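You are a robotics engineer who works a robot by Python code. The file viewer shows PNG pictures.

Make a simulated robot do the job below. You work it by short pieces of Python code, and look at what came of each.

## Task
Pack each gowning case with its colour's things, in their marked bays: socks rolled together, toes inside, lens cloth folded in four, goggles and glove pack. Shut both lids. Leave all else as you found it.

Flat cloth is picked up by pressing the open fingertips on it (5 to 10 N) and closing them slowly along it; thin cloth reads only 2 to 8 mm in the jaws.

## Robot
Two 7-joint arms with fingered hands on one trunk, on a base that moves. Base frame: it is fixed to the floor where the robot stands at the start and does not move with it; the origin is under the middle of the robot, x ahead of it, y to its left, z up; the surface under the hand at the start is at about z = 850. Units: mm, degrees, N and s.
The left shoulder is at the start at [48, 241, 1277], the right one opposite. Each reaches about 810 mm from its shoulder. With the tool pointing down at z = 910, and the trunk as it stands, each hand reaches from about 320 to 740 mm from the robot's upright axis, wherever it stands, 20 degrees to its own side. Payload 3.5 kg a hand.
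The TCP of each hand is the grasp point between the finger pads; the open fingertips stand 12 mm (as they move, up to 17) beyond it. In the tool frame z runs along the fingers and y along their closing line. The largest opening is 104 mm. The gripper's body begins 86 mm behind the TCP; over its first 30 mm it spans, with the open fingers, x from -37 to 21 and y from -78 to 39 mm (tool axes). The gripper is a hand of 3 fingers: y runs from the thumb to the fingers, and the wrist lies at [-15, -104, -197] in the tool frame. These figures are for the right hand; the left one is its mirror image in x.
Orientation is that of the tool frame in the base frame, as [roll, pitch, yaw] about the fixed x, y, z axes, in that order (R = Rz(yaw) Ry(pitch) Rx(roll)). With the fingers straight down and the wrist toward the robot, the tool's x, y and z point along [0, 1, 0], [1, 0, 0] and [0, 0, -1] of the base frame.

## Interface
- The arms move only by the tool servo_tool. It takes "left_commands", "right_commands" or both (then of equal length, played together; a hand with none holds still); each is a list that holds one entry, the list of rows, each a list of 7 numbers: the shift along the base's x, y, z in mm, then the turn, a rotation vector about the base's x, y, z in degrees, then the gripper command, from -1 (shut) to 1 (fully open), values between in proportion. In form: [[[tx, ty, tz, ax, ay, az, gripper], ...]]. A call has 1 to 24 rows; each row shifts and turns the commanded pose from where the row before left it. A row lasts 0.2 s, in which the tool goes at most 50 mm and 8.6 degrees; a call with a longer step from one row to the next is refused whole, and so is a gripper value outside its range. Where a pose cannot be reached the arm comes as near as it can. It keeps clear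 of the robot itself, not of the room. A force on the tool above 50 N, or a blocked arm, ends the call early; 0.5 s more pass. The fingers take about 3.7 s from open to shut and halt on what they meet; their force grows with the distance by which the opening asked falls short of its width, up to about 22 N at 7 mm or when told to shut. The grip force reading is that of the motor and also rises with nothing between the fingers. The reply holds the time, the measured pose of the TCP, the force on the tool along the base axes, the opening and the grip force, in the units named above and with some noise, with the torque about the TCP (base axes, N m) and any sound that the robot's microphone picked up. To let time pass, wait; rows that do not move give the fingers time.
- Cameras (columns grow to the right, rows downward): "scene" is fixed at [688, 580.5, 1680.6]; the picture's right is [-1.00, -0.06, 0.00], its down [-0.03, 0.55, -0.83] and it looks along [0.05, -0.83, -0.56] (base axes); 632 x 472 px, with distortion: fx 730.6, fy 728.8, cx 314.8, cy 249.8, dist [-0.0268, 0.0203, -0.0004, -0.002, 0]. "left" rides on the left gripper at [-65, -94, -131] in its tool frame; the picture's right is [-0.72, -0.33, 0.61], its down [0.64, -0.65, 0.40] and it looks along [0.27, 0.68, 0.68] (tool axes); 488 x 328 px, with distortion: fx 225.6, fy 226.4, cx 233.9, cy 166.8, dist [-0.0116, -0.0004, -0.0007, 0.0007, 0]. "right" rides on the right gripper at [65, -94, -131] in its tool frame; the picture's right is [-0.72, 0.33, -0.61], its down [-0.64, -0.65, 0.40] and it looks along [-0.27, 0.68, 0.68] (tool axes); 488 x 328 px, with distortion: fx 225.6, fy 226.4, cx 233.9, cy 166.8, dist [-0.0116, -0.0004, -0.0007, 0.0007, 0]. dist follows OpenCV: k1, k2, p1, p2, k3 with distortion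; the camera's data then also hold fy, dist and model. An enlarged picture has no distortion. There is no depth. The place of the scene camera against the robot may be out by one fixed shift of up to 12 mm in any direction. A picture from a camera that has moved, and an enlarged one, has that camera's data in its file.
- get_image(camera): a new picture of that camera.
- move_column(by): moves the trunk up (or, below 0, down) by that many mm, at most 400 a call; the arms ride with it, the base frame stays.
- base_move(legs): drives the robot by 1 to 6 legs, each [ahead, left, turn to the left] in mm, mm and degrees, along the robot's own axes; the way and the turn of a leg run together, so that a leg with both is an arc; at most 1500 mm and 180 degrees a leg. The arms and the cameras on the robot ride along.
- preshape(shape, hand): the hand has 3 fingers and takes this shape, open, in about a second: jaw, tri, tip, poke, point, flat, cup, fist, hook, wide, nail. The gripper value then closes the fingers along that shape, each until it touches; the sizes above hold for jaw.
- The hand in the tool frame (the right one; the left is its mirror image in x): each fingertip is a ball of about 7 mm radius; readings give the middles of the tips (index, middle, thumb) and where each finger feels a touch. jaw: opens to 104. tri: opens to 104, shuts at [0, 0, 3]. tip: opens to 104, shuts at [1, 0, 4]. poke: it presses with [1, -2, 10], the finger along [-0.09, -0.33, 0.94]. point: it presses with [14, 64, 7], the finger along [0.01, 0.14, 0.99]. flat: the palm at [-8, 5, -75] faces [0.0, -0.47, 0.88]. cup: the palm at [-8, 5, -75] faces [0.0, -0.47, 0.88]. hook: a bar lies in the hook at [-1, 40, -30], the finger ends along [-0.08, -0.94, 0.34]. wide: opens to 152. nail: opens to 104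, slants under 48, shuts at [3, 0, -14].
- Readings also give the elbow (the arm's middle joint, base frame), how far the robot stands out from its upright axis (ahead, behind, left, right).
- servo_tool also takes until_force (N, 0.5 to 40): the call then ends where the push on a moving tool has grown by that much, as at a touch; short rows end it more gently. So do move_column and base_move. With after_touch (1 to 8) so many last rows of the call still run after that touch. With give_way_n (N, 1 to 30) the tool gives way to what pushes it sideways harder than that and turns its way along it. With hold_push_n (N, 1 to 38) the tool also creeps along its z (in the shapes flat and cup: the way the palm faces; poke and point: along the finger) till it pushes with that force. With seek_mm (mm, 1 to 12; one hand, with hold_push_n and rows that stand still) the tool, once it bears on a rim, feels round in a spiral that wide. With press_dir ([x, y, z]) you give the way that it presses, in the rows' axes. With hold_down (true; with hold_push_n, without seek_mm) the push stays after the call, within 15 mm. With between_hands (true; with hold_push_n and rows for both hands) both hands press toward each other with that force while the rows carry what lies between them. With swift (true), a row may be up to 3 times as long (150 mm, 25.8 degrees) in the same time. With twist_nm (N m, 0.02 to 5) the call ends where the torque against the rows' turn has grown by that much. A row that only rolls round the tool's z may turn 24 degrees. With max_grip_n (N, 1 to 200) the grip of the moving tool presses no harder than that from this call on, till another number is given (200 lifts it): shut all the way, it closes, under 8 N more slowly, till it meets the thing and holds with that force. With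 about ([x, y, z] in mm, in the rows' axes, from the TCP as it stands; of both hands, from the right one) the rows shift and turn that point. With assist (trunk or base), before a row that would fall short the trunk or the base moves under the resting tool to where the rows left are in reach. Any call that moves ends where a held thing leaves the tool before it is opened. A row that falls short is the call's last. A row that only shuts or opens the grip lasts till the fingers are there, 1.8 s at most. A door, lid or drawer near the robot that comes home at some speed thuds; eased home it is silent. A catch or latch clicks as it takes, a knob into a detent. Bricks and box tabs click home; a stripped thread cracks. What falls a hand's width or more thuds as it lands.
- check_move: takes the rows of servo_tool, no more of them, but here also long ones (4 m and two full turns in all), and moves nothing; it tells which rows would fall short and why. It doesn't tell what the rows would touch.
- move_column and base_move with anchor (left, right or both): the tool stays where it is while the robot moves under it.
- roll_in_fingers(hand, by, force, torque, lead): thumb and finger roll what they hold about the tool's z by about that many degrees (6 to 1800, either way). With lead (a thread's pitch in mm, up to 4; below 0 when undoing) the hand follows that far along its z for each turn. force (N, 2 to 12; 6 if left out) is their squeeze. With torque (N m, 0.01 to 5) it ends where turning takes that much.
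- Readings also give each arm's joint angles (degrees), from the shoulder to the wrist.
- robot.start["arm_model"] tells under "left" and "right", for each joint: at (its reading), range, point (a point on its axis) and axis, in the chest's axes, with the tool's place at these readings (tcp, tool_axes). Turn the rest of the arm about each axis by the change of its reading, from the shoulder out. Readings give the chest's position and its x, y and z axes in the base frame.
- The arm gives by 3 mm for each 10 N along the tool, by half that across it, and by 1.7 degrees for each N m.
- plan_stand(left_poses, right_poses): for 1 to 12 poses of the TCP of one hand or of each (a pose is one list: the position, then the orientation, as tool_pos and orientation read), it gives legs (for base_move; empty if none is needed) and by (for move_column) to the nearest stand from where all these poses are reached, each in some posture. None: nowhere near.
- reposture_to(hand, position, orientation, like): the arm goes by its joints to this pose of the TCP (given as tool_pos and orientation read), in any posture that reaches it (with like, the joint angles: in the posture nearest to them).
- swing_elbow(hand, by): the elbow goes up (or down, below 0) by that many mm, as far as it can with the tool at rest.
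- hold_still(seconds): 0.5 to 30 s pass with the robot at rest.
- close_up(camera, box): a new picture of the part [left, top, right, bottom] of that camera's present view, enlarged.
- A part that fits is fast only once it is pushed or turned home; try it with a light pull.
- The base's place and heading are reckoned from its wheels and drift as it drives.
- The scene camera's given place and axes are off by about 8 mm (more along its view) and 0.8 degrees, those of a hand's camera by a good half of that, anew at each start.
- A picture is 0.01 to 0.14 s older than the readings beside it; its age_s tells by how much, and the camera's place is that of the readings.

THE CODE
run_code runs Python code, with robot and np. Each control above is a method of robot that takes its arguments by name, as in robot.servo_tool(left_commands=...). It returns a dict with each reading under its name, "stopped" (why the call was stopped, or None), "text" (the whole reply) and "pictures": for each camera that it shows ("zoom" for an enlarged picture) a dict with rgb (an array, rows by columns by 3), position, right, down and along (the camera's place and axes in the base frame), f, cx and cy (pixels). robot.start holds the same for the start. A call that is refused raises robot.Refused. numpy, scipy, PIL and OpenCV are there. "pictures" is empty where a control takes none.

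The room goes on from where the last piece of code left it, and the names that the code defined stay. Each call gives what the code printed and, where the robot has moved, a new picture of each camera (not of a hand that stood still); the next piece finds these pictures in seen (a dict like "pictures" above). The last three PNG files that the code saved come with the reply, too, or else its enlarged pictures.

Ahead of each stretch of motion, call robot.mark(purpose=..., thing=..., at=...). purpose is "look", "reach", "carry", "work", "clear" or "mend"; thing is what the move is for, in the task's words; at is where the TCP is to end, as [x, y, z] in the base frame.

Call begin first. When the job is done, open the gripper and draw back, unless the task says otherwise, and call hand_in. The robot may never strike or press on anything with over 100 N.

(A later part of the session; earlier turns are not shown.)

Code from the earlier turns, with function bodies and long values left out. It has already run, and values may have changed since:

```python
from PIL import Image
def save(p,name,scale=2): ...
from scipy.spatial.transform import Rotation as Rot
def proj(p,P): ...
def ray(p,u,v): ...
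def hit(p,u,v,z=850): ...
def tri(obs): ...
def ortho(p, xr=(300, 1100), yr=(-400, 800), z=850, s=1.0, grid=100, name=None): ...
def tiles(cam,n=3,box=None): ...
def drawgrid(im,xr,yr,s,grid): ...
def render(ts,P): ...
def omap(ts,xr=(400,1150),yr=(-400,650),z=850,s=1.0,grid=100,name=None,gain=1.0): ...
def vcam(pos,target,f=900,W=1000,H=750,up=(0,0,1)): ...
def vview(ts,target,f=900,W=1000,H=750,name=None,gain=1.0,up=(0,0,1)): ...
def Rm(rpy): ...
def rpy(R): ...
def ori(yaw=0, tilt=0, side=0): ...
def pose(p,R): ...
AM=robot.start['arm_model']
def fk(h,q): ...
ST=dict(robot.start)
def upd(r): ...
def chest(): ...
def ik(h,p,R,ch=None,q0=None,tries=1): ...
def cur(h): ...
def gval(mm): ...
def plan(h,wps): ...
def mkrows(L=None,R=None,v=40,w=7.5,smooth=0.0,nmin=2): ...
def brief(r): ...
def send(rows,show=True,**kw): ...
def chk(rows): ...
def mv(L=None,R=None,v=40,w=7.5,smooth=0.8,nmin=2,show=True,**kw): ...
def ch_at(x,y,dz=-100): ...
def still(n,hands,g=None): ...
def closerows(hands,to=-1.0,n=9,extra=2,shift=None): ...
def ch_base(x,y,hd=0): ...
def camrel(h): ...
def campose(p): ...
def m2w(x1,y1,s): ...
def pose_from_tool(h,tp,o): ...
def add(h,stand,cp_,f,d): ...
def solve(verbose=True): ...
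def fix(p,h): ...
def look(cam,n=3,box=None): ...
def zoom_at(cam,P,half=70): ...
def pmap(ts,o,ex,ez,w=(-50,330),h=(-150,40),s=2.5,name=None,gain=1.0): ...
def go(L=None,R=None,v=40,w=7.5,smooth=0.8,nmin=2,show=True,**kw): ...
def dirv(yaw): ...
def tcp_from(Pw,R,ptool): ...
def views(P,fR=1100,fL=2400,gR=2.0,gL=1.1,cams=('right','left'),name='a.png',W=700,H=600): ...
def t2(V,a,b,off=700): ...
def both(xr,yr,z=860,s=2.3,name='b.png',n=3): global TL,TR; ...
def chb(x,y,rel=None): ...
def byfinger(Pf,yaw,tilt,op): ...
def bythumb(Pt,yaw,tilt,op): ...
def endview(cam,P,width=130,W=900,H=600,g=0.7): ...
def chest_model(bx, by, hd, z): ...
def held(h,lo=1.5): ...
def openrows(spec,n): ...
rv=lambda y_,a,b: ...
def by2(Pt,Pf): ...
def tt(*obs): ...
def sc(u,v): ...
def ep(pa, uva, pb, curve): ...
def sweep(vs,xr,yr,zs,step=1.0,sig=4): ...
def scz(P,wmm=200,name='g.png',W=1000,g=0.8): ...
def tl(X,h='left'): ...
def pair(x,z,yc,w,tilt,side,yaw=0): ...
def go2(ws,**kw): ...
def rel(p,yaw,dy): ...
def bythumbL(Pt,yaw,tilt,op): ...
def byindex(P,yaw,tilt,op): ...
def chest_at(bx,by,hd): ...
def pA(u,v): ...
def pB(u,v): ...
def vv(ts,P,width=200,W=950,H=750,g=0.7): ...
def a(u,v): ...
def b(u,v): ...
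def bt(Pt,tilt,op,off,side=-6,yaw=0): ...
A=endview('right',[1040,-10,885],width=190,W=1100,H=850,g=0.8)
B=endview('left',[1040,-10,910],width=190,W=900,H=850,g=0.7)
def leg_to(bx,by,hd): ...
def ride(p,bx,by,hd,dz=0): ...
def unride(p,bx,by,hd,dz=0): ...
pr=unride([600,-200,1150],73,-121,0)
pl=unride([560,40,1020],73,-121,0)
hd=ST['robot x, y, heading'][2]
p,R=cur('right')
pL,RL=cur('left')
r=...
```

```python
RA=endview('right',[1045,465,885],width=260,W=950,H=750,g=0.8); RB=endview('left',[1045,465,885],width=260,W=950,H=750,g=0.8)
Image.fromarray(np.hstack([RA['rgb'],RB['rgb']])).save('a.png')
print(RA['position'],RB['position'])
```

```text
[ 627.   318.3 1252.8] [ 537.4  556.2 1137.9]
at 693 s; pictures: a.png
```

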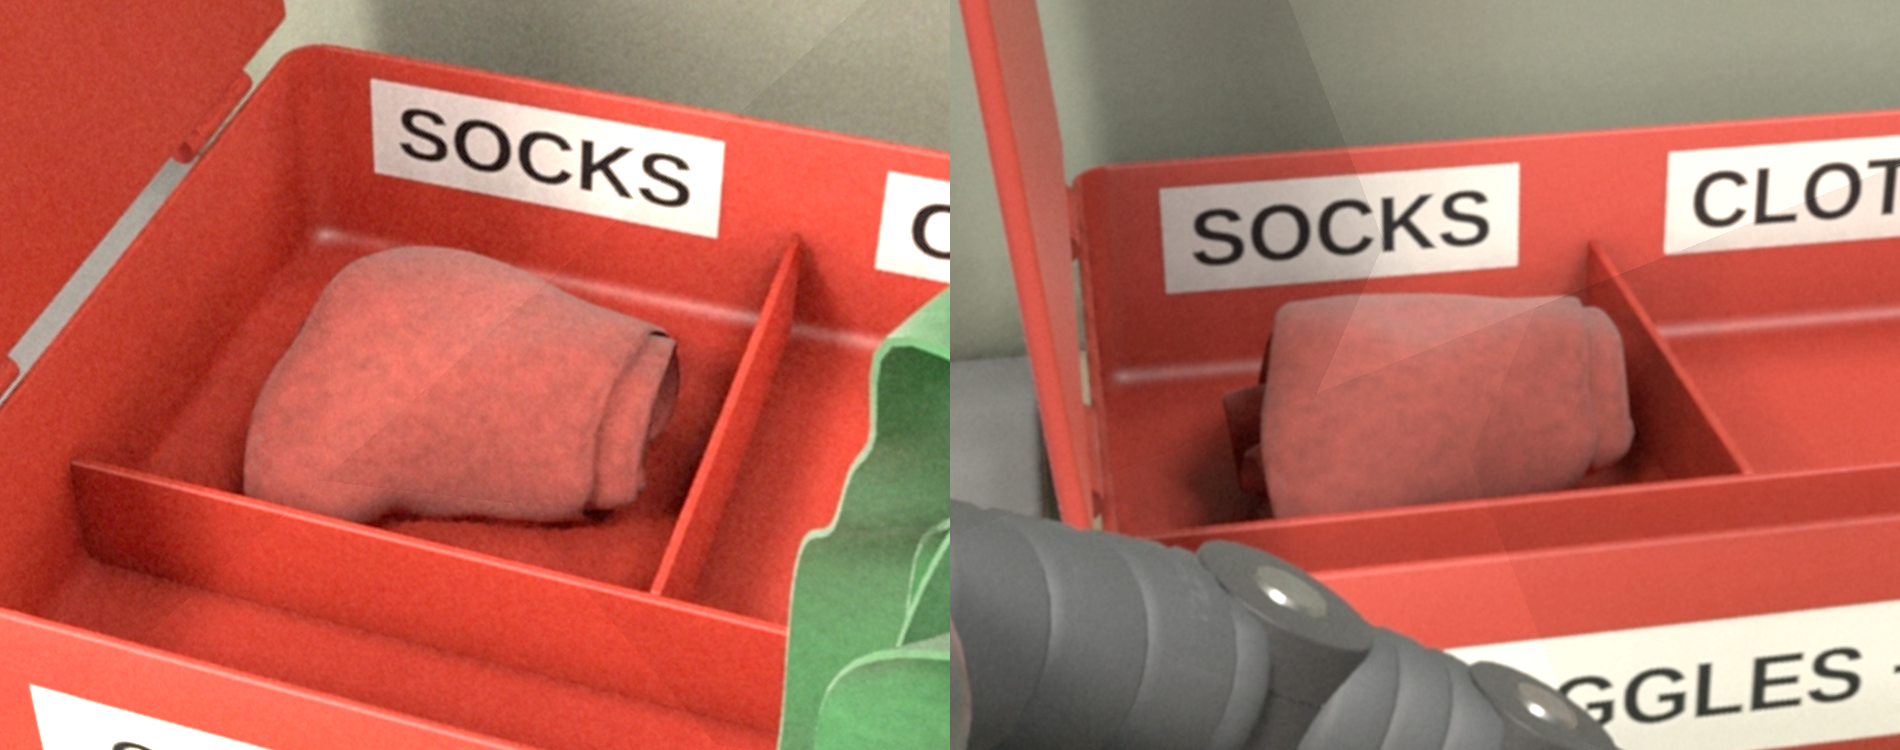

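```python
def a(u,v): return (RA,u,v)
def b(u,v): return (RB,u-950,v)
print('roll top right',tt(a(652,328),b(1578,298)),'inner',tt(a(672,337),b(1600,307)))
print('left top',ep(RB,(1285-950,302),RA,[(300,330),(330,275),(400,247),(470,252)]))
print('div back',tt(a(797,234),b(1590,240)),'div front',tt(a(655,594),b(1746,473)))
print('label',tt(a(371,79),b(1160,188)),tt(a(718,238),b(1518,271)))
robot.mark(purpose="mend",thing="green lens cloth",at=[600,-200,1150])
r=upd(robot.base_move(legs=[leg_to(73,-121,0)])); brief(r)
```

```text
roll top right ([1061.2, 419.5, 899.0], array([1.8, 1.8])) inner ([1061.2, 413.5, 896.5], array([2.7, 2.7]))
left top (array([1086.8,  498.4,  891. ]), np.float64(0.05))
div back ([1139.0, 395.6, 883.1], array([1.6, 1.6])) div front ([980.1, 395.4, 884.0], array([1.4, 1.4]))
label ([1137.6, 530.6, 910.4], array([1.5, 1.5])) ([1140.0, 419.2, 874.4], array([2.4, 2.4]))
t=695.1 stop=None
  L p=[560.1, 45.2, 1021.1] o=[-179.8, 59.9, 90.3] F=[-1.1, -1.8, -1.9] open=31.3 gf=0.1 q=[24, 53, -17, 118, 77, -44, 52]
  R p=[599.3, -193.8, 1151.5] o=[165.1, 0.1, 90.0] F=[-1.4, 1.5, -0.3] open=4.2 gf=15.7 q=[79, 15, -46, 114, 27, -115, 55] | robot x, y, heading: [71.8, -118.7, -0.4] | chest position: [118.4, -117.7, 1206.4]
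at 695 s; pictures: scene, right, left
```

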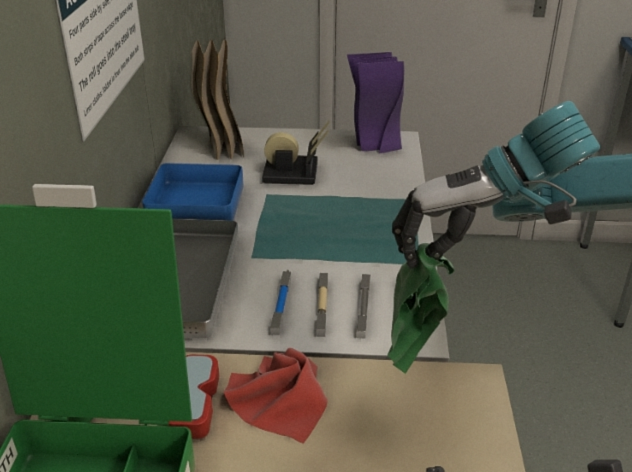

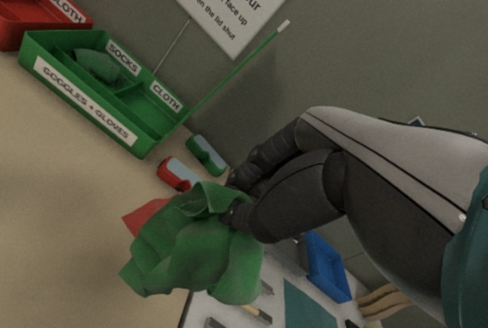

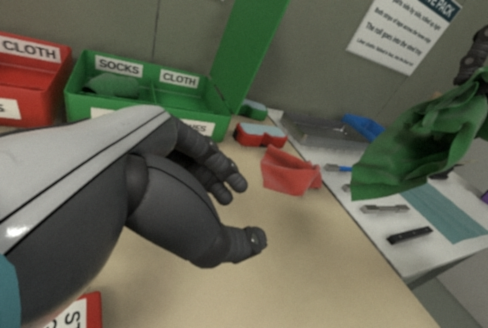

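```python
B=endview('left',[600,-190,1060],width=260,W=900,H=950,g=0.7); S=scz([600,-190,1060],wmm=330,name=None,W=1100)
im=np.zeros((950,2000,3),np.uint8); im[:,:900]=B['rgb']; im[:S['rgb'].shape[0],900:]=S['rgb']; Image.fromarray(im).save('a.png')
```

```text
at 697 s; pictures: a.png
```

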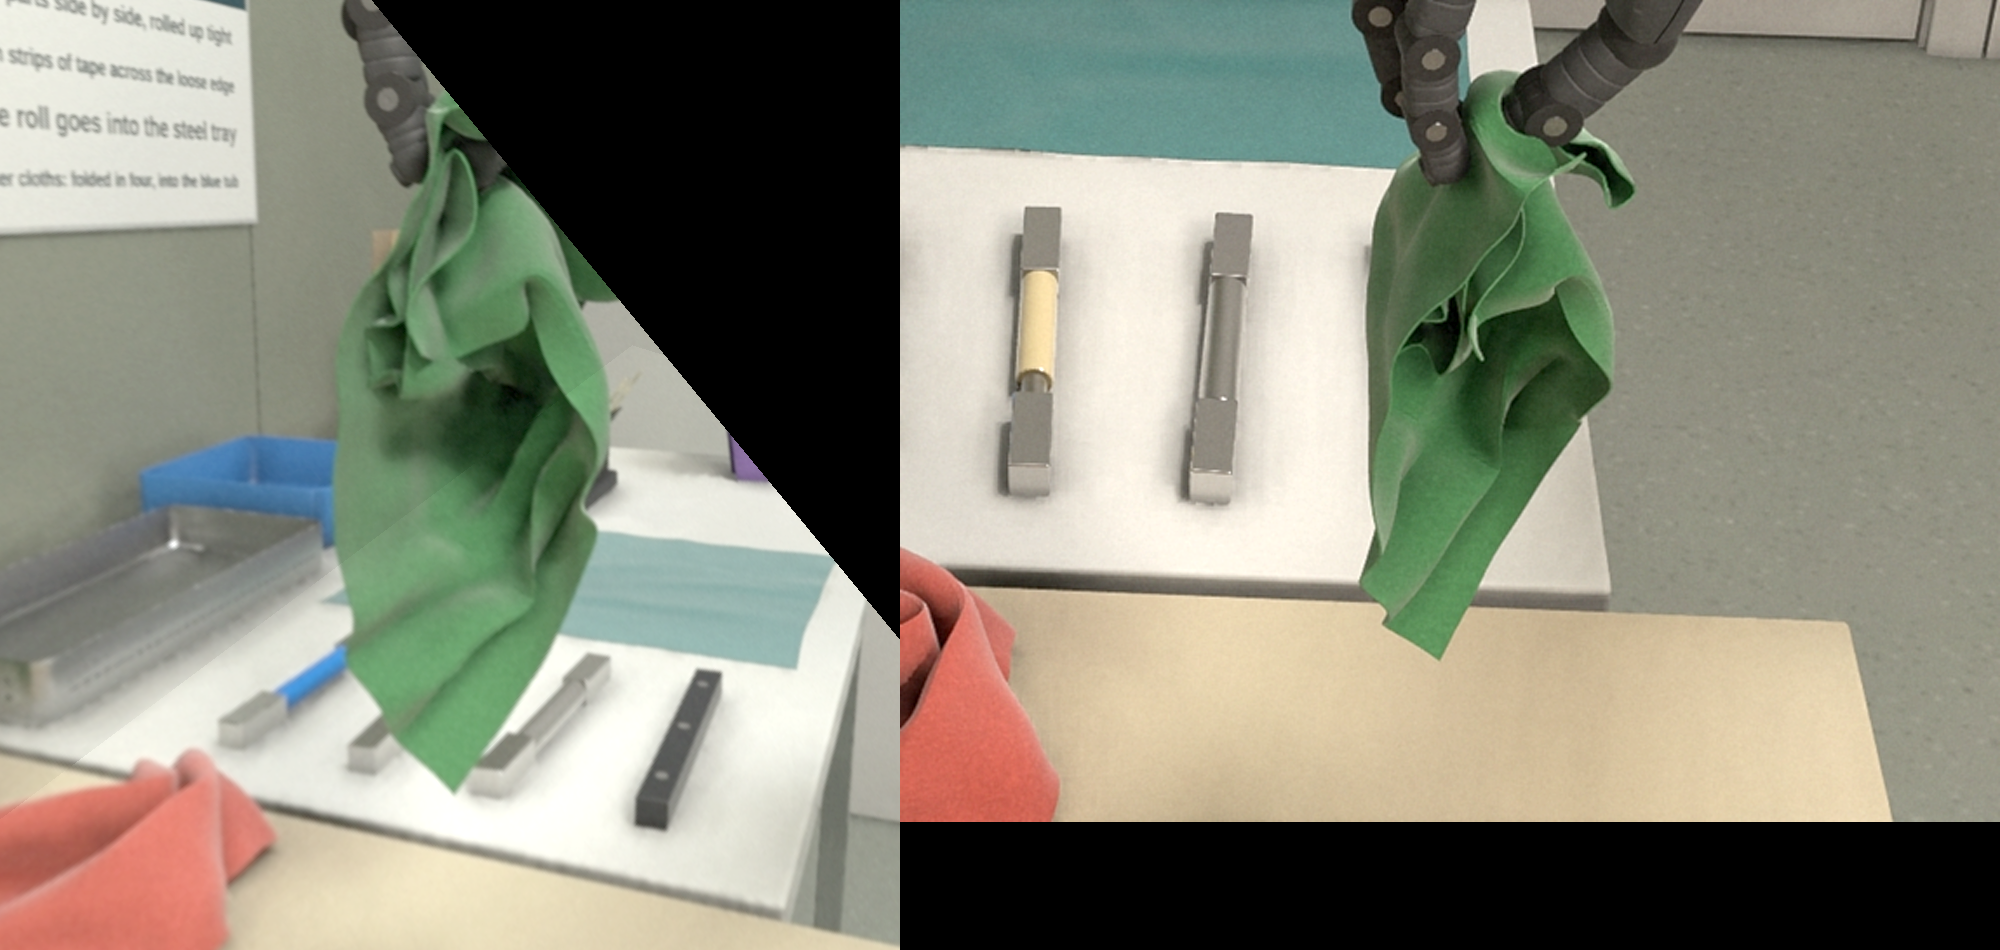

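```python
A=endview('right',[610,-170,1020],width=220,W=1000,H=850,g=0.7); Image.fromarray(A['rgb']).save('a.png')
def s(u,v): return (S,u-900,v)
def b(u,v): return (B,u,v)
print('c4',tt(b(455,793),s(1440,660)))
print('e1',tt(b(385,722),s(1383,623)),tt(b(347,655),s(1361,582)))
print('e2',tt(b(597,528),s(1580,423)))
print(proj(A,np.array([tt(b(455,793),s(1440,660))[0]])))
```

```text
c4 ([596.4, -186.6, 962.7], array([0.7, 0.7]))
e1 ([615.8, -177.9, 985.7], array([0.3, 0.3])) ([624.2, -170.8, 1008.3], array([0.4, 0.4]))
e2 ([559.4, -204.9, 1045.1], array([0.7, 0.7]))
[[577.2 569.6]]
at 697 s; pictures: a.png
```

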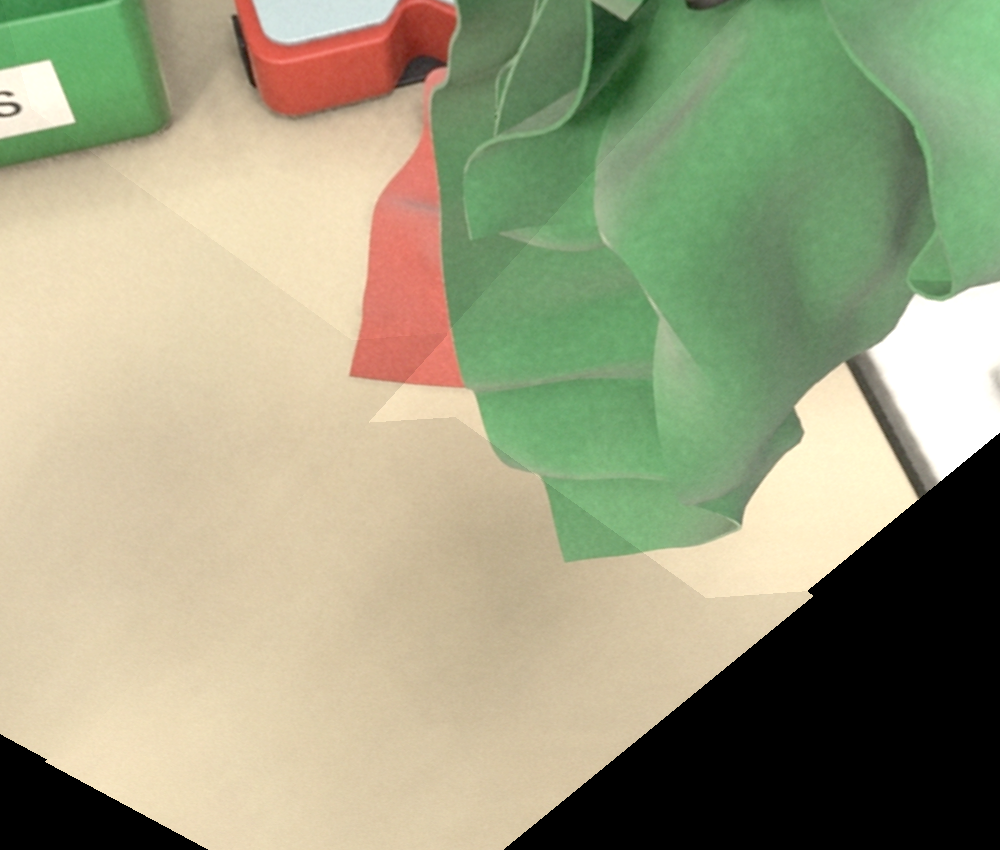

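```python
print('c4 hands',tt(b(455,793),(A,565,562)), tt(b(455,793),(A,565,562),s(1440,660)))
print('e2 mid',ep(B,(540,670),S,[(540,660),(600,535),(680,423)]), ep(B,(497,735),S,[(540,660),(600,535),(680,423)]))
print(AM['right']['range'])
for p,R in [([620,-190,1240],ori(35,30)),([620,-190,1240],ori(35,15)),([650,-170,1240],ori(35,25))]:
    e,q,el=ik('right',p,R); print(round(e,1),q.round(),el.round())
for yaw in (-27,-15,0):
  for side in (-110,-120,-130):
    e,q,el=ik('left',[620,-185,1065],ori(yaw,0,side)); print(yaw,side,round(e,1),q.round(),el.round())
```

```text
c4 hands ([597.3, -184.2, 963.7], array([1.4, 1.4])) ([596.8, -184.1, 964.8], array([1.6, 1.5, 0.9]))
e2 mid (array([ 578.5, -210. ,  995.8]), np.float64(0.23)) (array([ 587.9, -198.3,  977.6]), np.float64(0.06))
[[-66.0, 170.0], [-23.0, 147.0], [-147.0, 147.0], [2.0, 144.0], [-164.0, 164.0], [-115.0, 115.0], [-172.0, 172.0]]
0.0 [ 77.  22. -29. 112.  50. -86.  23.] [ 412. -462. 1131.]
0.0 [  86.   16.  -31.   98.   54. -100.   20.] [ 429. -429. 1173.]
0.0 [ 83.  17. -33.  99.  49. -87.  19.] [ 426. -433. 1154.]
-27 -110 0.0 [ 43.  -4. -14.  62. 109. -62.  12.] [338.  93. 976.]
-27 -120 0.0 [ 41.  -9.  -9.  57. 113. -65.  10.] [329.  71. 973.]
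-27 -130 0.1 [ 62.  11. -80.  52.  31.  57. 149.] [ 388.  150. 1032.]
-15 -110 0.1 [ 66.  24. -84.  77.  41.  31. 126.] [ 388.  219. 1058.]
-15 -120 0.1 [ 60.  20. -78.  71.  39.  38. 128.] [ 377.  196. 1030.]
-15 -130 0.1 [ 55.  14. -74.  65.  39.  45. 131.] [ 367.  169. 1009.]
0 -110 0.1 [ 48.  22. -62.  89.  60.  14.  87.] [339. 212. 993.]
0 -120 0.0 [ 46.  18. -63.  83.  52.  26.  98.] [336. 191. 983.]
0 -130 0.0 [ 44.  13. -63.  75.  48.  36. 106.] [332. 162. 973.]
at 697 s; pictures: none, as the robot has not moved
```

```python
robot.mark(purpose="mend",thing="green lens cloth",at=[640,-90,1030])
r=go(R=[([650,-170,1240],ori(35,22),None)],L=[([645,-80,1030],ori(-16,0,-118),24)],v=30)
held('right')
B=endview('left',[645,-165,1075],width=200,W=900,H=850,g=0.7); S=scz([645,-165,1100],wmm=300,name=None,W=1100)
im=np.zeros((850,2000,3),np.uint8); im[:,:900]=B['rgb']; im[:S['rgb'].shape[0],900:]=S['rgb']; Image.fromarray(im).save('a.png')
```

```text
t=699.3 stop=None
  L p=[644.2, -81.1, 1030.8] o=[0.0, 62.1, -106.0] F=[-0.4, -3.7, -1.1] open=25.6 gf=0.0 q=[37, 5, -11, 60, 125, -60, 3]
  R p=[649.1, -170.9, 1240.3] o=[157.7, 0.1, 125.0] F=[-1.9, 1.5, -0.3] open=4.2 gf=15.9 q=[86, 18, -36, 96, 53, -86, 21] | left joints allow a turn about the tool's z of: [40.0, -90.0] | right joints allow a turn about the tool's z of: [140.0, -90.0] | robot x, y, heading: [71.4, -119.2, -0.5] | chest position: [117.6, -118.5, 1206.4]
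at 700 s; pictures: scene, right, left, a.png
```

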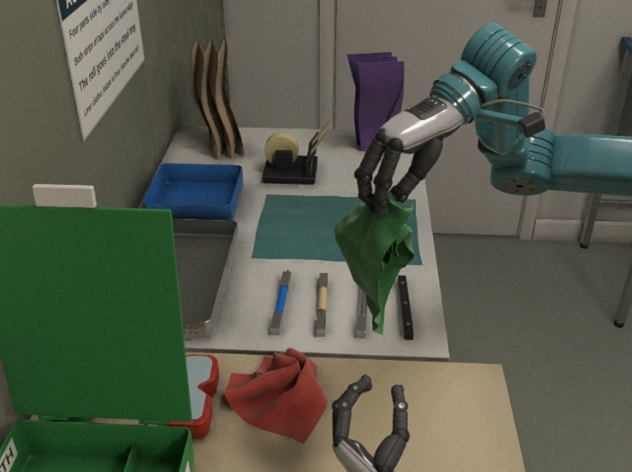

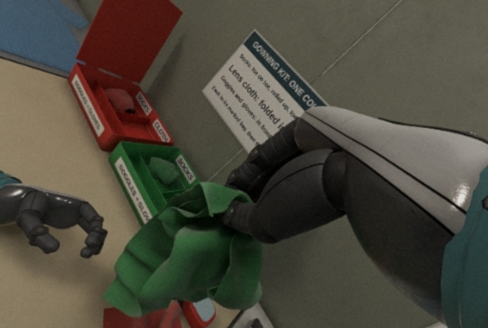

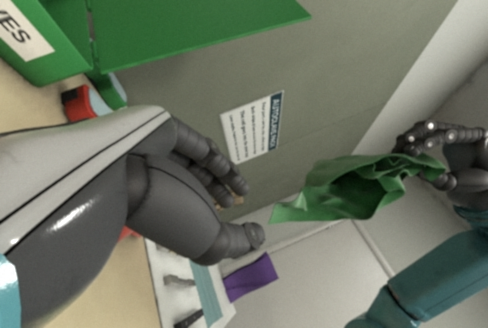

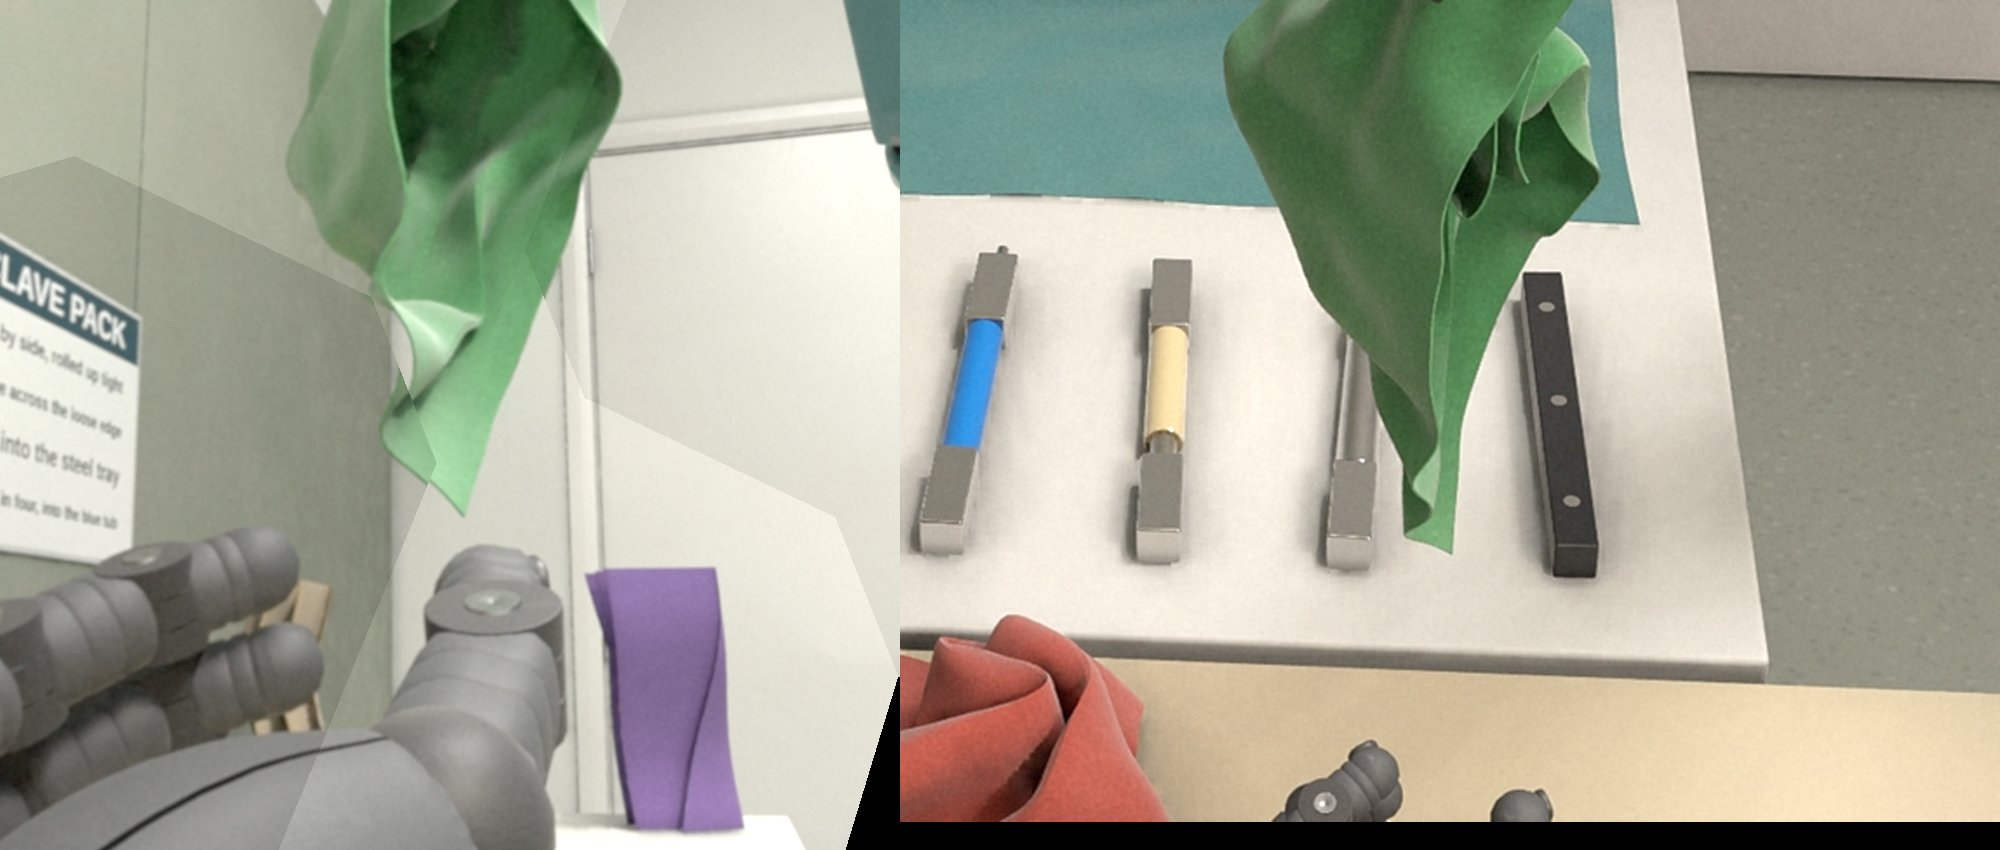

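```python
A=endview('right',[645,-150,1065],width=160,W=1100,H=850,g=0.7); Image.fromarray(A['rgb']).save('a.png')
c4=tt(b(463,516),s(1452,554)); print('c4',c4)
print('e1',tt(b(382,440),s(1405,538)))
print('e2',ep(B,(495,415),S,[(552,554),(558,440),(575,370),(640,240)]))
p,R=cur('left'); T=np.array([p+R.apply(t) for t in ST['left_fingertips']]); print(T.round(1))
print(proj(S,T).round()+[900,0], proj(B,T).round(), proj(A,np.vstack([T,c4[0]])).round())
```

```text
c4 ([641.7, -160.3, 1054.0], array([0.5, 0.5]))
e1 ([656.0, -148.2, 1069.0], array([0.1, 0.1]))
e2 (array([ 639.1, -190.2, 1082.1]), np.float64(0.05))
[[ 662.3  -86.9 1037.8]
 [ 660.6  -94.5 1022.5]
 [ 624.4  -78.2 1032.1]]
[[1377.  779.]
 [1381.  801.]
 [1521.  824.]] [[236. 570.]
 [261. 671.]
 [468. 604.]] [[219. 323.]
 [268. 391.]
 [ 83. 517.]
 [609. 499.]]
at 700 s; pictures: a.png
```

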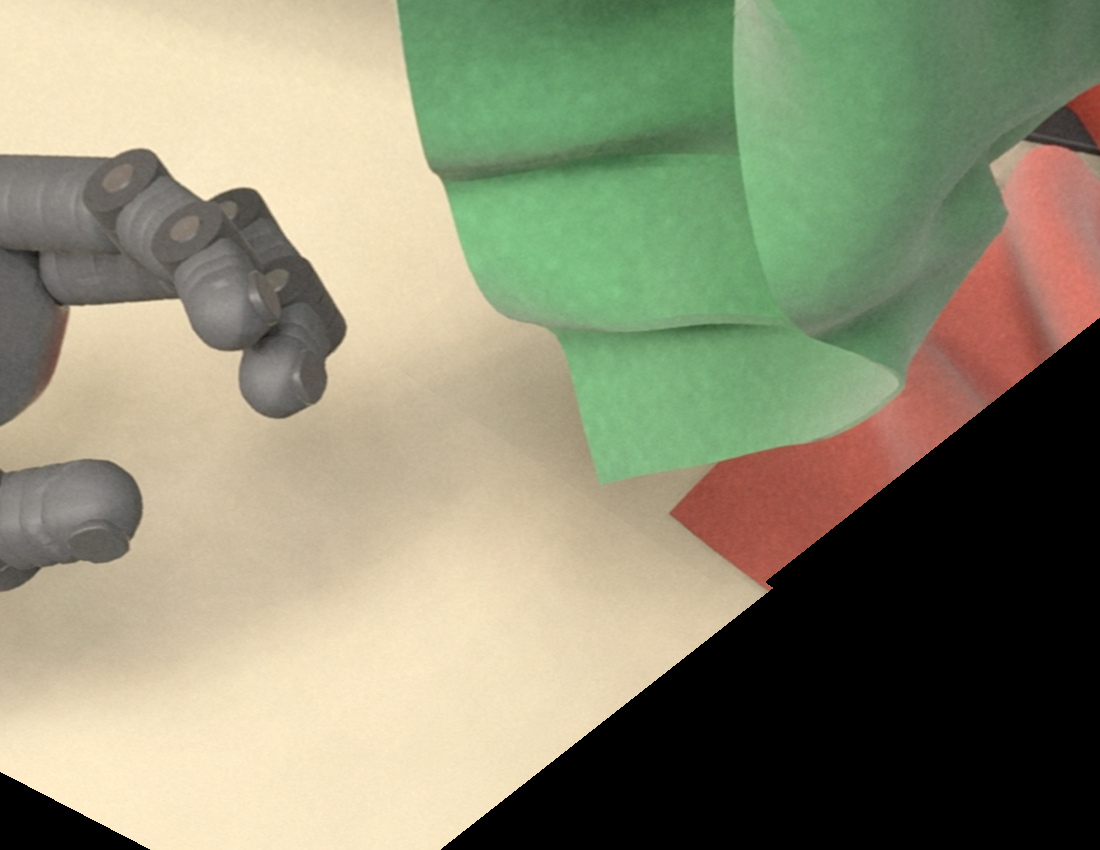

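```python
Rl=ori(-16,0,-124); zl=Rl.apply([0,0,1]); yl=Rl.apply([0,1,0])
Pp=np.array([650.4,-162,1072.6])-2*yl
robot.mark(purpose="mend",thing="green lens cloth",at=Pp.round().tolist())
r=go(L=[(Pp-42*zl,Rl,30),(Pp,Rl,26)],v=18)
A=endview('right',Pp,width=130,W=950,H=800,g=0.7); B=endview('left',Pp,width=130,W=950,H=800,g=0.7)
Image.fromarray(np.hstack([A['rgb'],B['rgb']])).save('a.png')
```

```text
t=701.4 stop=None
  L p=[647.6, -161.8, 1072.5] o=[0.4, 56.2, -105.8] F=[0.0, -4.2, -1.0] open=27.1 gf=0.0 q=[40, -1, -20, 61, 133, -49, 0]
  R p=[649.1, -171.2, 1239.9] o=[157.7, 0.1, 124.9] F=[-0.6, 1.1, 0.0] open=4.2 gf=16.1 q=[86, 18, -36, 96, 53, -86, 21] | left joints allow a turn about the tool's z of: [30.0, -90.0] | robot x, y, heading: [71.5, -119.2, -0.5] | chest position: [117.5, -118.6, 1206.7]
at 702 s; pictures: scene, left, a.png
```

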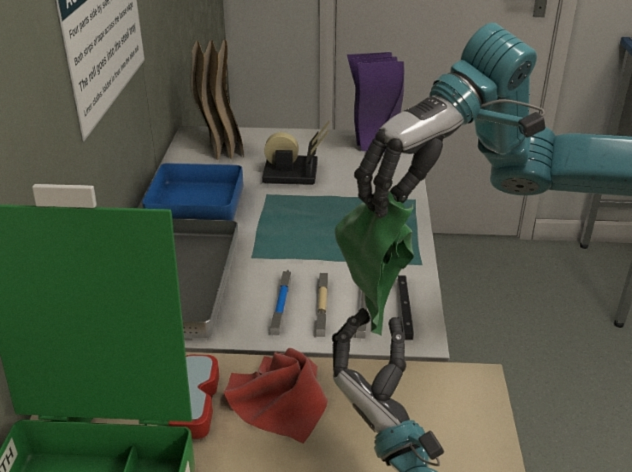

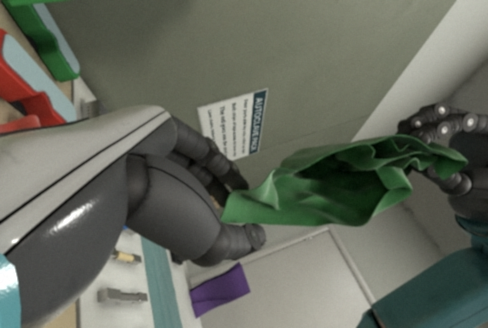

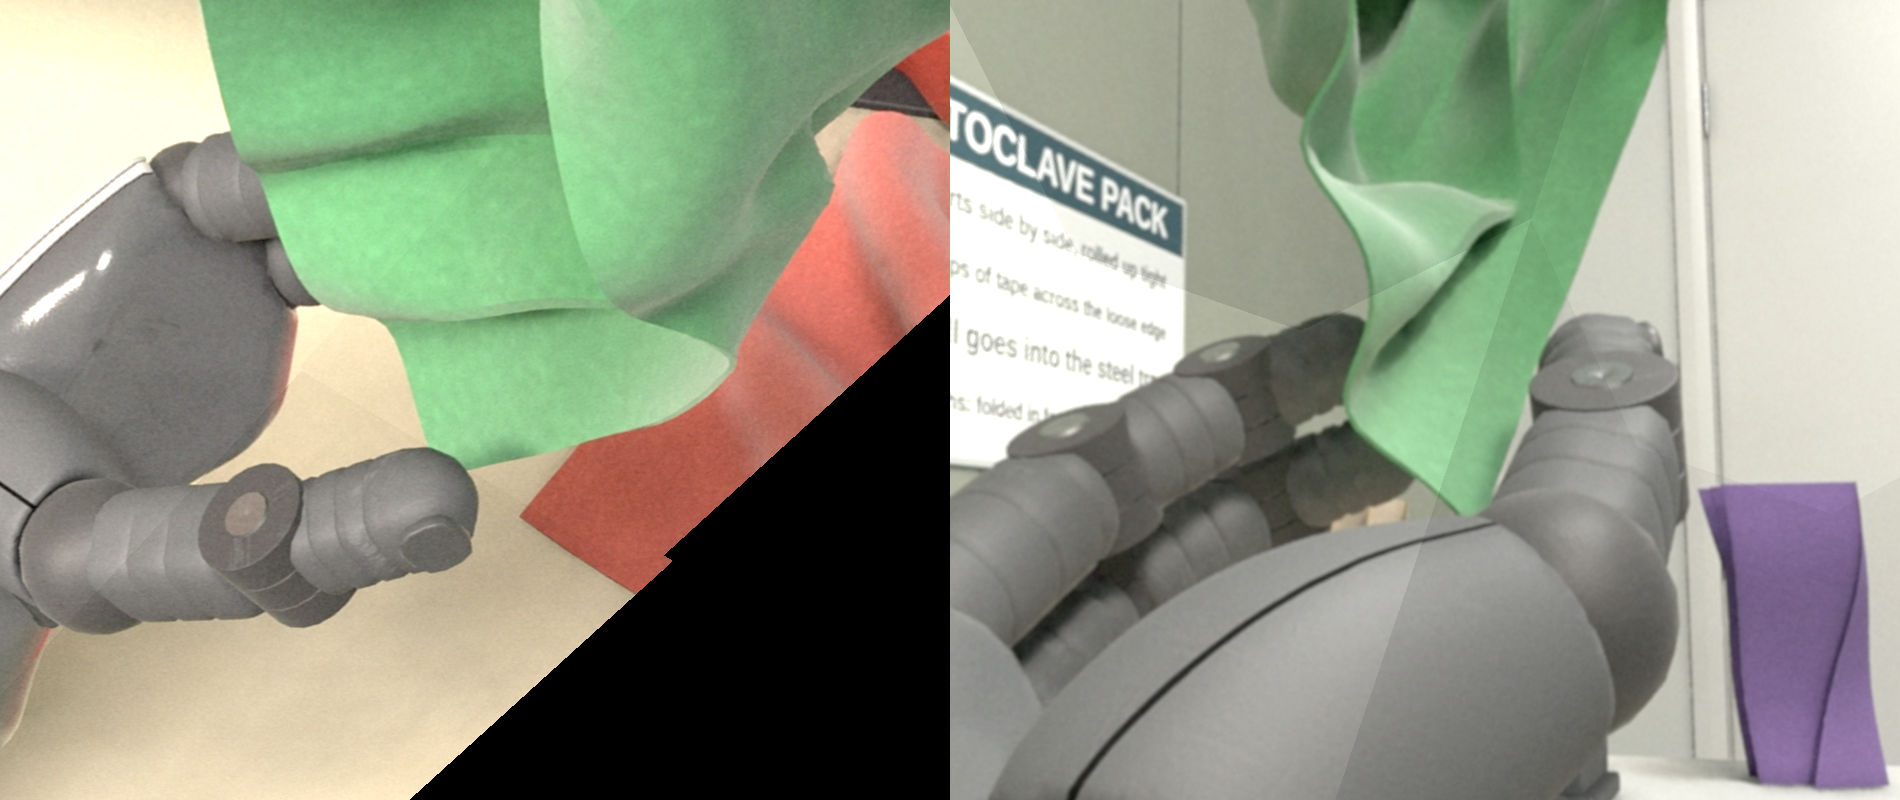

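```python
r=send(closerows(['left'],to=-1.0,n=4,extra=2),max_grip_n=16); held('left',0.5)
robot.mark(purpose="mend",thing="green lens cloth",at=[610,-60,1185])
r=go(L=[([635,-100,1110],ori(-10,0,-80),None),([610,-60,1185],ori(0,8,-25),None)],R=[([640,-235,1175],ori(25,18),None),([612,-215,1110],ori(15,12),None)],v=28)
S=scz([610,-140,1110],wmm=380,name='a.png',W=1100)
```

```text
t=704.1 stop=None
  L p=[647.8, -161.4, 1072.2] o=[0.4, 56.2, -105.8] F=[-0.2, -4.0, -0.8] open=3.9 gf=16.1 q=[40, -1, -20, 61, 133, -49, 0]
  R p=[649.2, -171.4, 1239.9] o=[157.7, 0.1, 124.9] F=[-0.9, 1.1, 0.1] open=4.2 gf=15.8 q=[86, 18, -36, 96, 53, -86, 21] | left_mean force: [-0.04, -4.24, -1.11] | right_mean force: [-0.82, 1.09, 0.16] | left joints allow a turn about the tool's z of: [30.0, -90.0] | robot x, y, heading: [71.5, -119.2, -0.5] | chest position: [117.6, -118.6, 1206.7]
t=707.7 stop=None
  L p=[610.8, -59.8, 1185.1] o=[171.1, 24.9, 86.5] F=[0.3, -2.5, -2.4] open=3.0 gf=16.1 q=[99, 36, -65, 110, 63, -78, 79]
  R p=[611.2, -214.5, 1110.5] o=[168.1, -0.4, 105.2] F=[-1.3, 2.0, 0.7] open=4.2 gf=16.1 q=[72, 24, -43, 114, 39, -98, 42] | left joints allow a turn about the tool's z of: [150.0, -140.0] | right joints allow a turn about the tool's z of: [150.0, -190.0] | robot x, y, heading: [71.5, -119.2, -0.5] | chest position: [117.9, -118.7, 1205.9]
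at 708 s; pictures: scene, right, left, a.png
```

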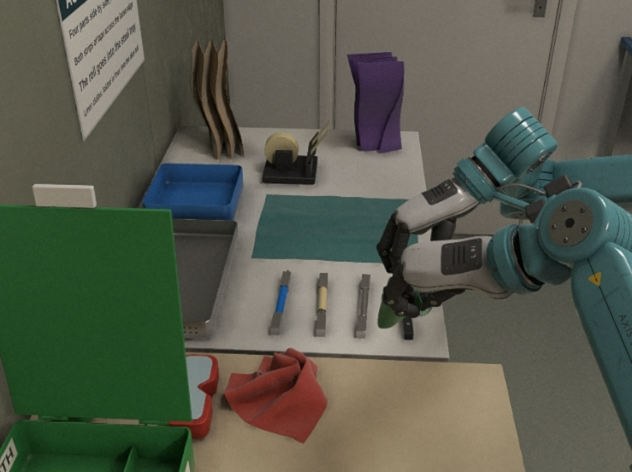

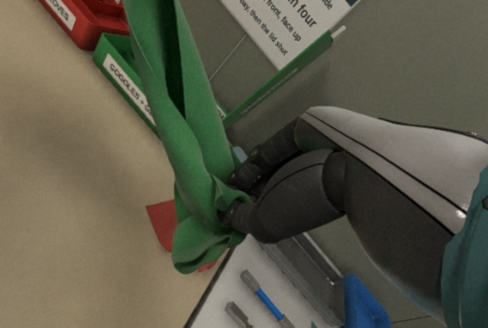

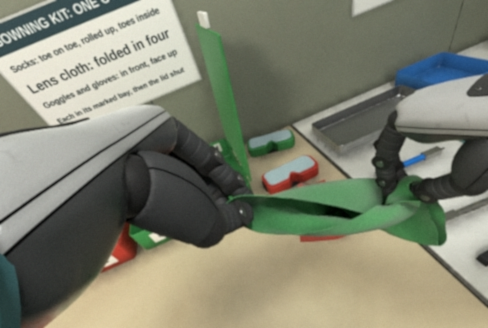

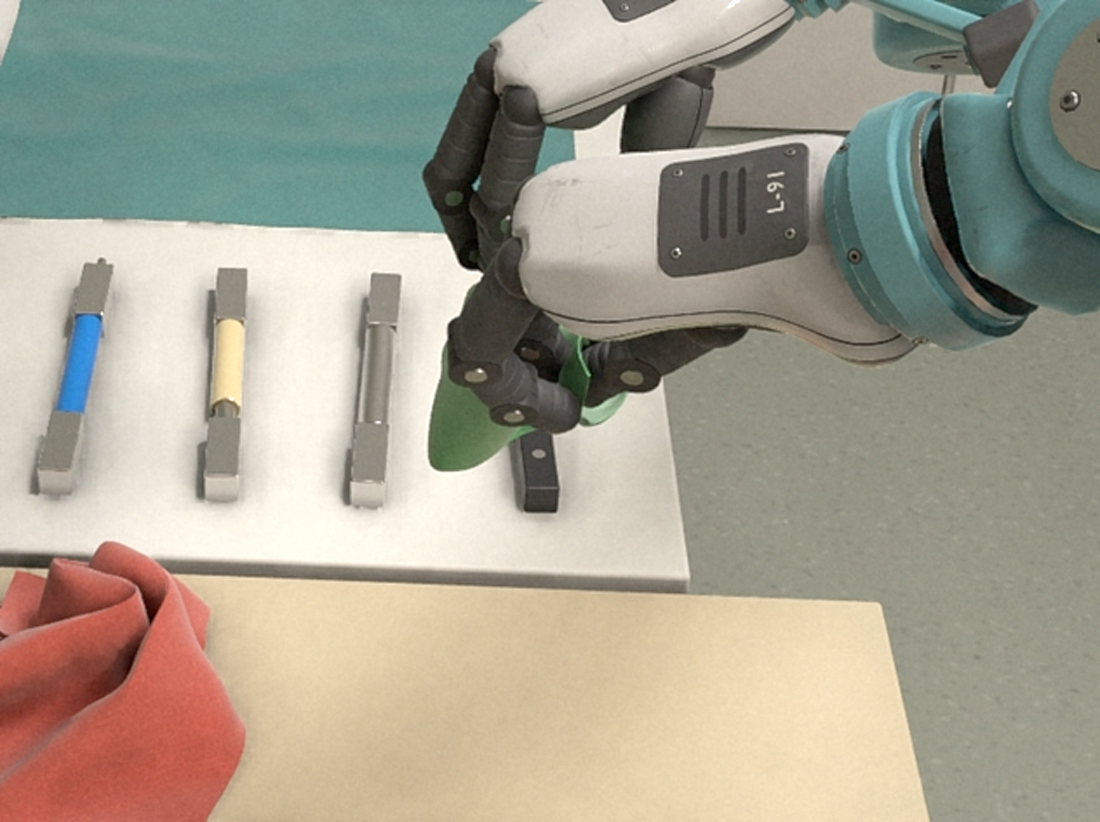

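```python
r=send(openrows({'right':(40,[0,12,-4],[0,0,0])},5))
r=go(R=[([611,-235,1140],ori(10,10,15),40),([600,-290,1085],ori(0,0,62),26)],L=[([610,-62,1195],ori(0,12,-12),None),([610,-70,1205],ori(0,14,-3),None)],v=28)
held('left',0.5)
A=endview('right',[610,-75,1050],width=340,W=900,H=950,g=0.7); S=scz([610,-75,1050],wmm=420,name=None,W=1100)
im=np.zeros((950,2000,3),np.uint8); im[:,:900]=A['rgb']; im[:S['rgb'].shape[0],900:]=S['rgb']; Image.fromarray(im).save('a.png')
```

```text
t=709.5 stop=None
  L p=[610.7, -59.5, 1185.3] o=[171.0, 25.0, 86.4] F=[-0.1, -1.1, -2.1] open=2.7 gf=15.7 q=[99, 36, -65, 110, 63, -78, 79]
  R p=[611.3, -203.0, 1106.5] o=[168.2, -0.3, 105.2] F=[-0.7, 0.6, 0.3] open=38.4 gf=0.0 q=[73, 23, -45, 113, 38, -98, 44] | right joints allow a turn about the tool's z of: [150.0, -190.0] | robot x, y, heading: [71.5, -119.2, -0.5] | chest position: [117.9, -118.6, 1205.7]
t=712.6 stop=None
  L p=[609.5, -70.8, 1205.0] o=[166.0, 3.0, 88.9] F=[0.2, -1.4, -2.0] open=2.5 gf=15.7 q=[111, 23, -73, 105, 57, -95, 76]
  R p=[599.9, -289.0, 1084.4] o=[-179.6, -61.8, 89.5] F=[-2.3, 0.5, 0.4] open=26.6 gf=0.0 q=[35, 32, -3, 110, 73, -71, 48] | left joints allow a turn about the tool's z of: [150.0, -110.0] | right joints allow a turn about the tool's z of: [160.0, -130.0] | robot x, y, heading: [71.5, -119.2, -0.5] | chest position: [117.9, -118.6, 1205.7]
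at 714 s; pictures: scene, right, left, a.png
```

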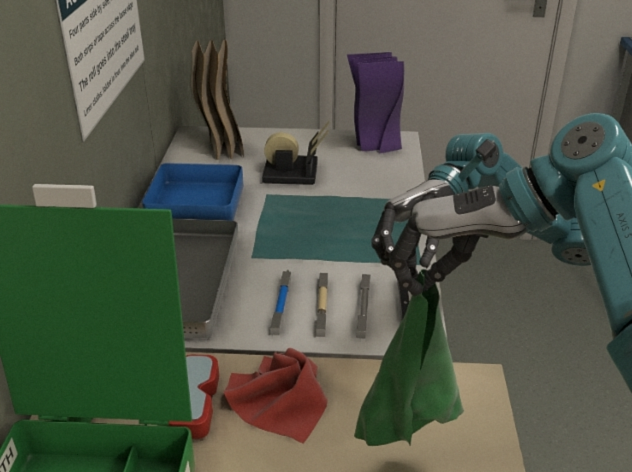

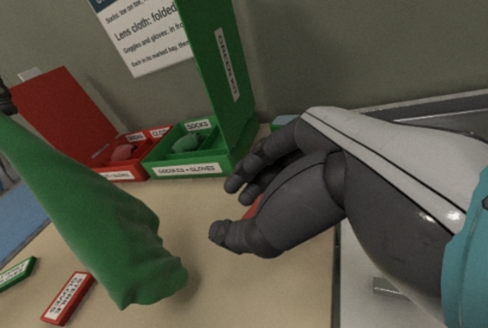

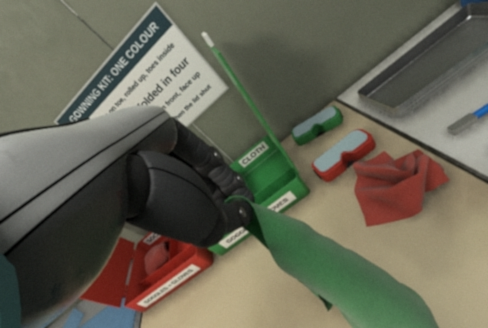

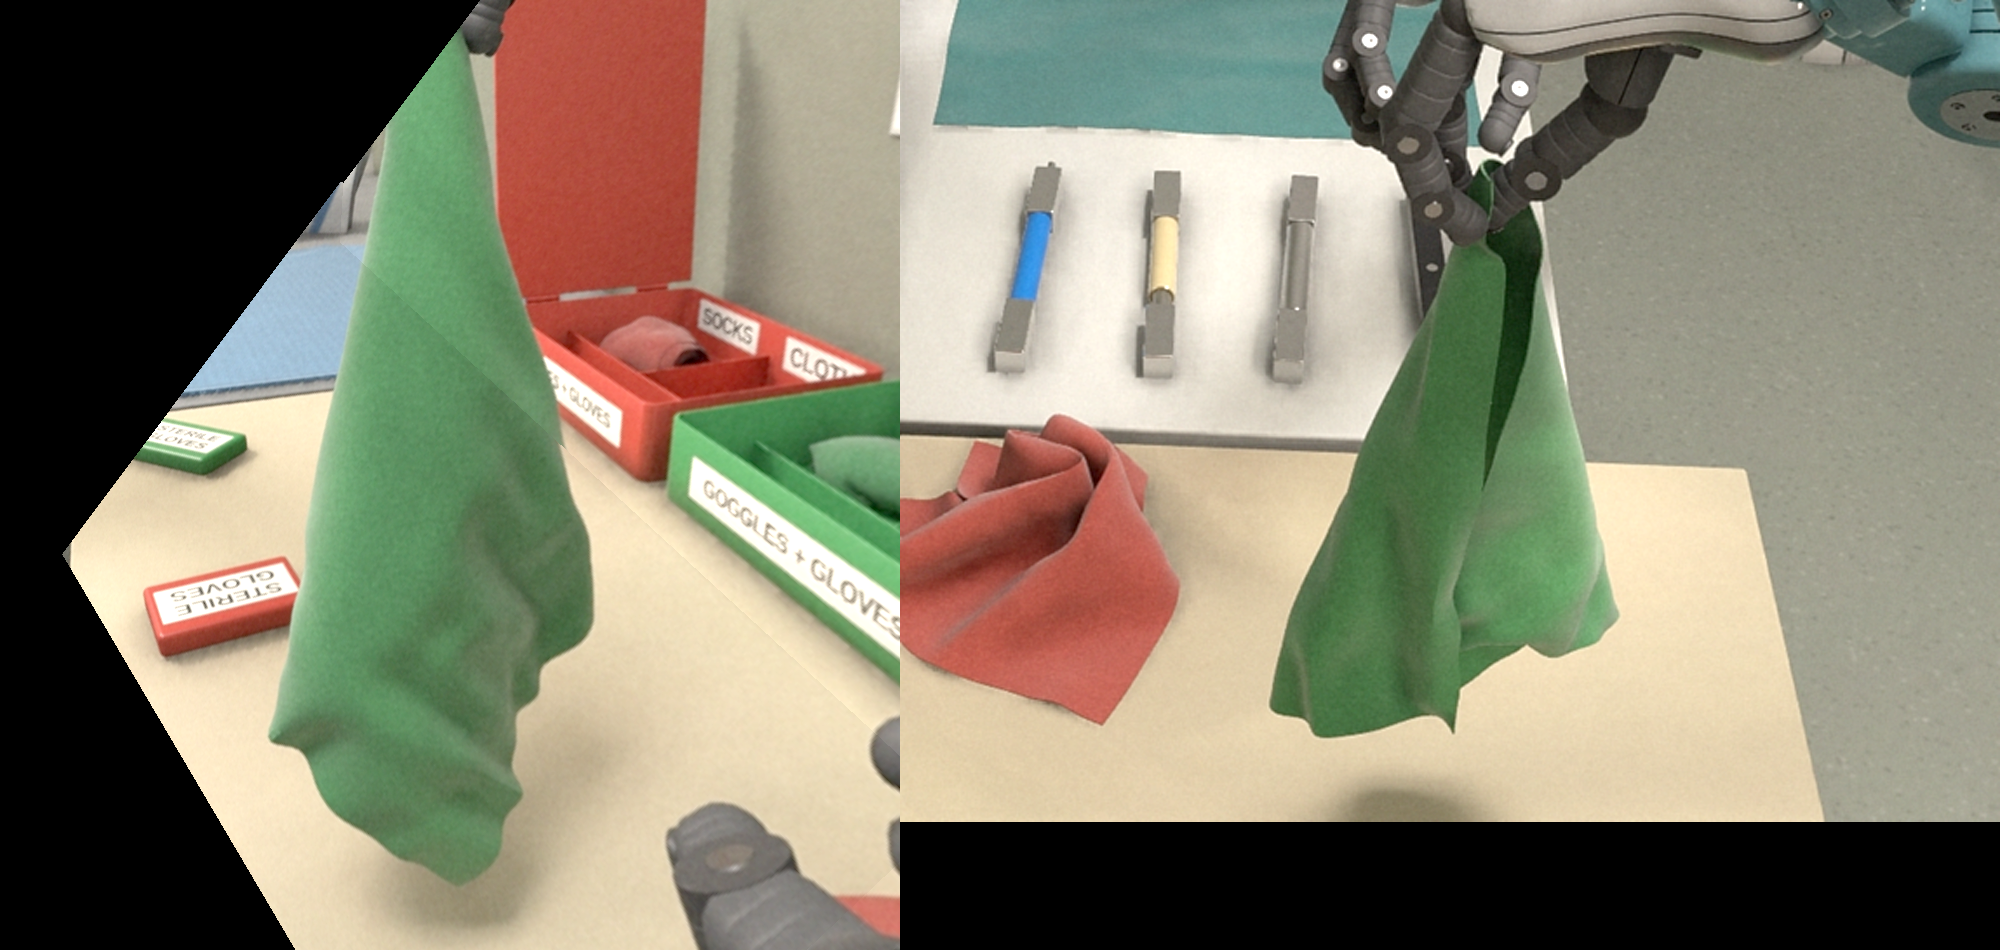

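```python
B=endview('left',[605,-55,1020],width=220,W=900,H=900,g=0.7); S=scz([610,-50,1030],wmm=230,name=None,W=1100,g=0.6)
im=np.zeros((900,2000,3),np.uint8); im[:,:900]=B['rgb']; im[:S['rgb'].shape[0],900:]=S['rgb']; Image.fromarray(im).save('a.png')
print(B['position'])
```

```text
[ 488.2 -123.6 1308.8]
at 716 s; pictures: a.png
```

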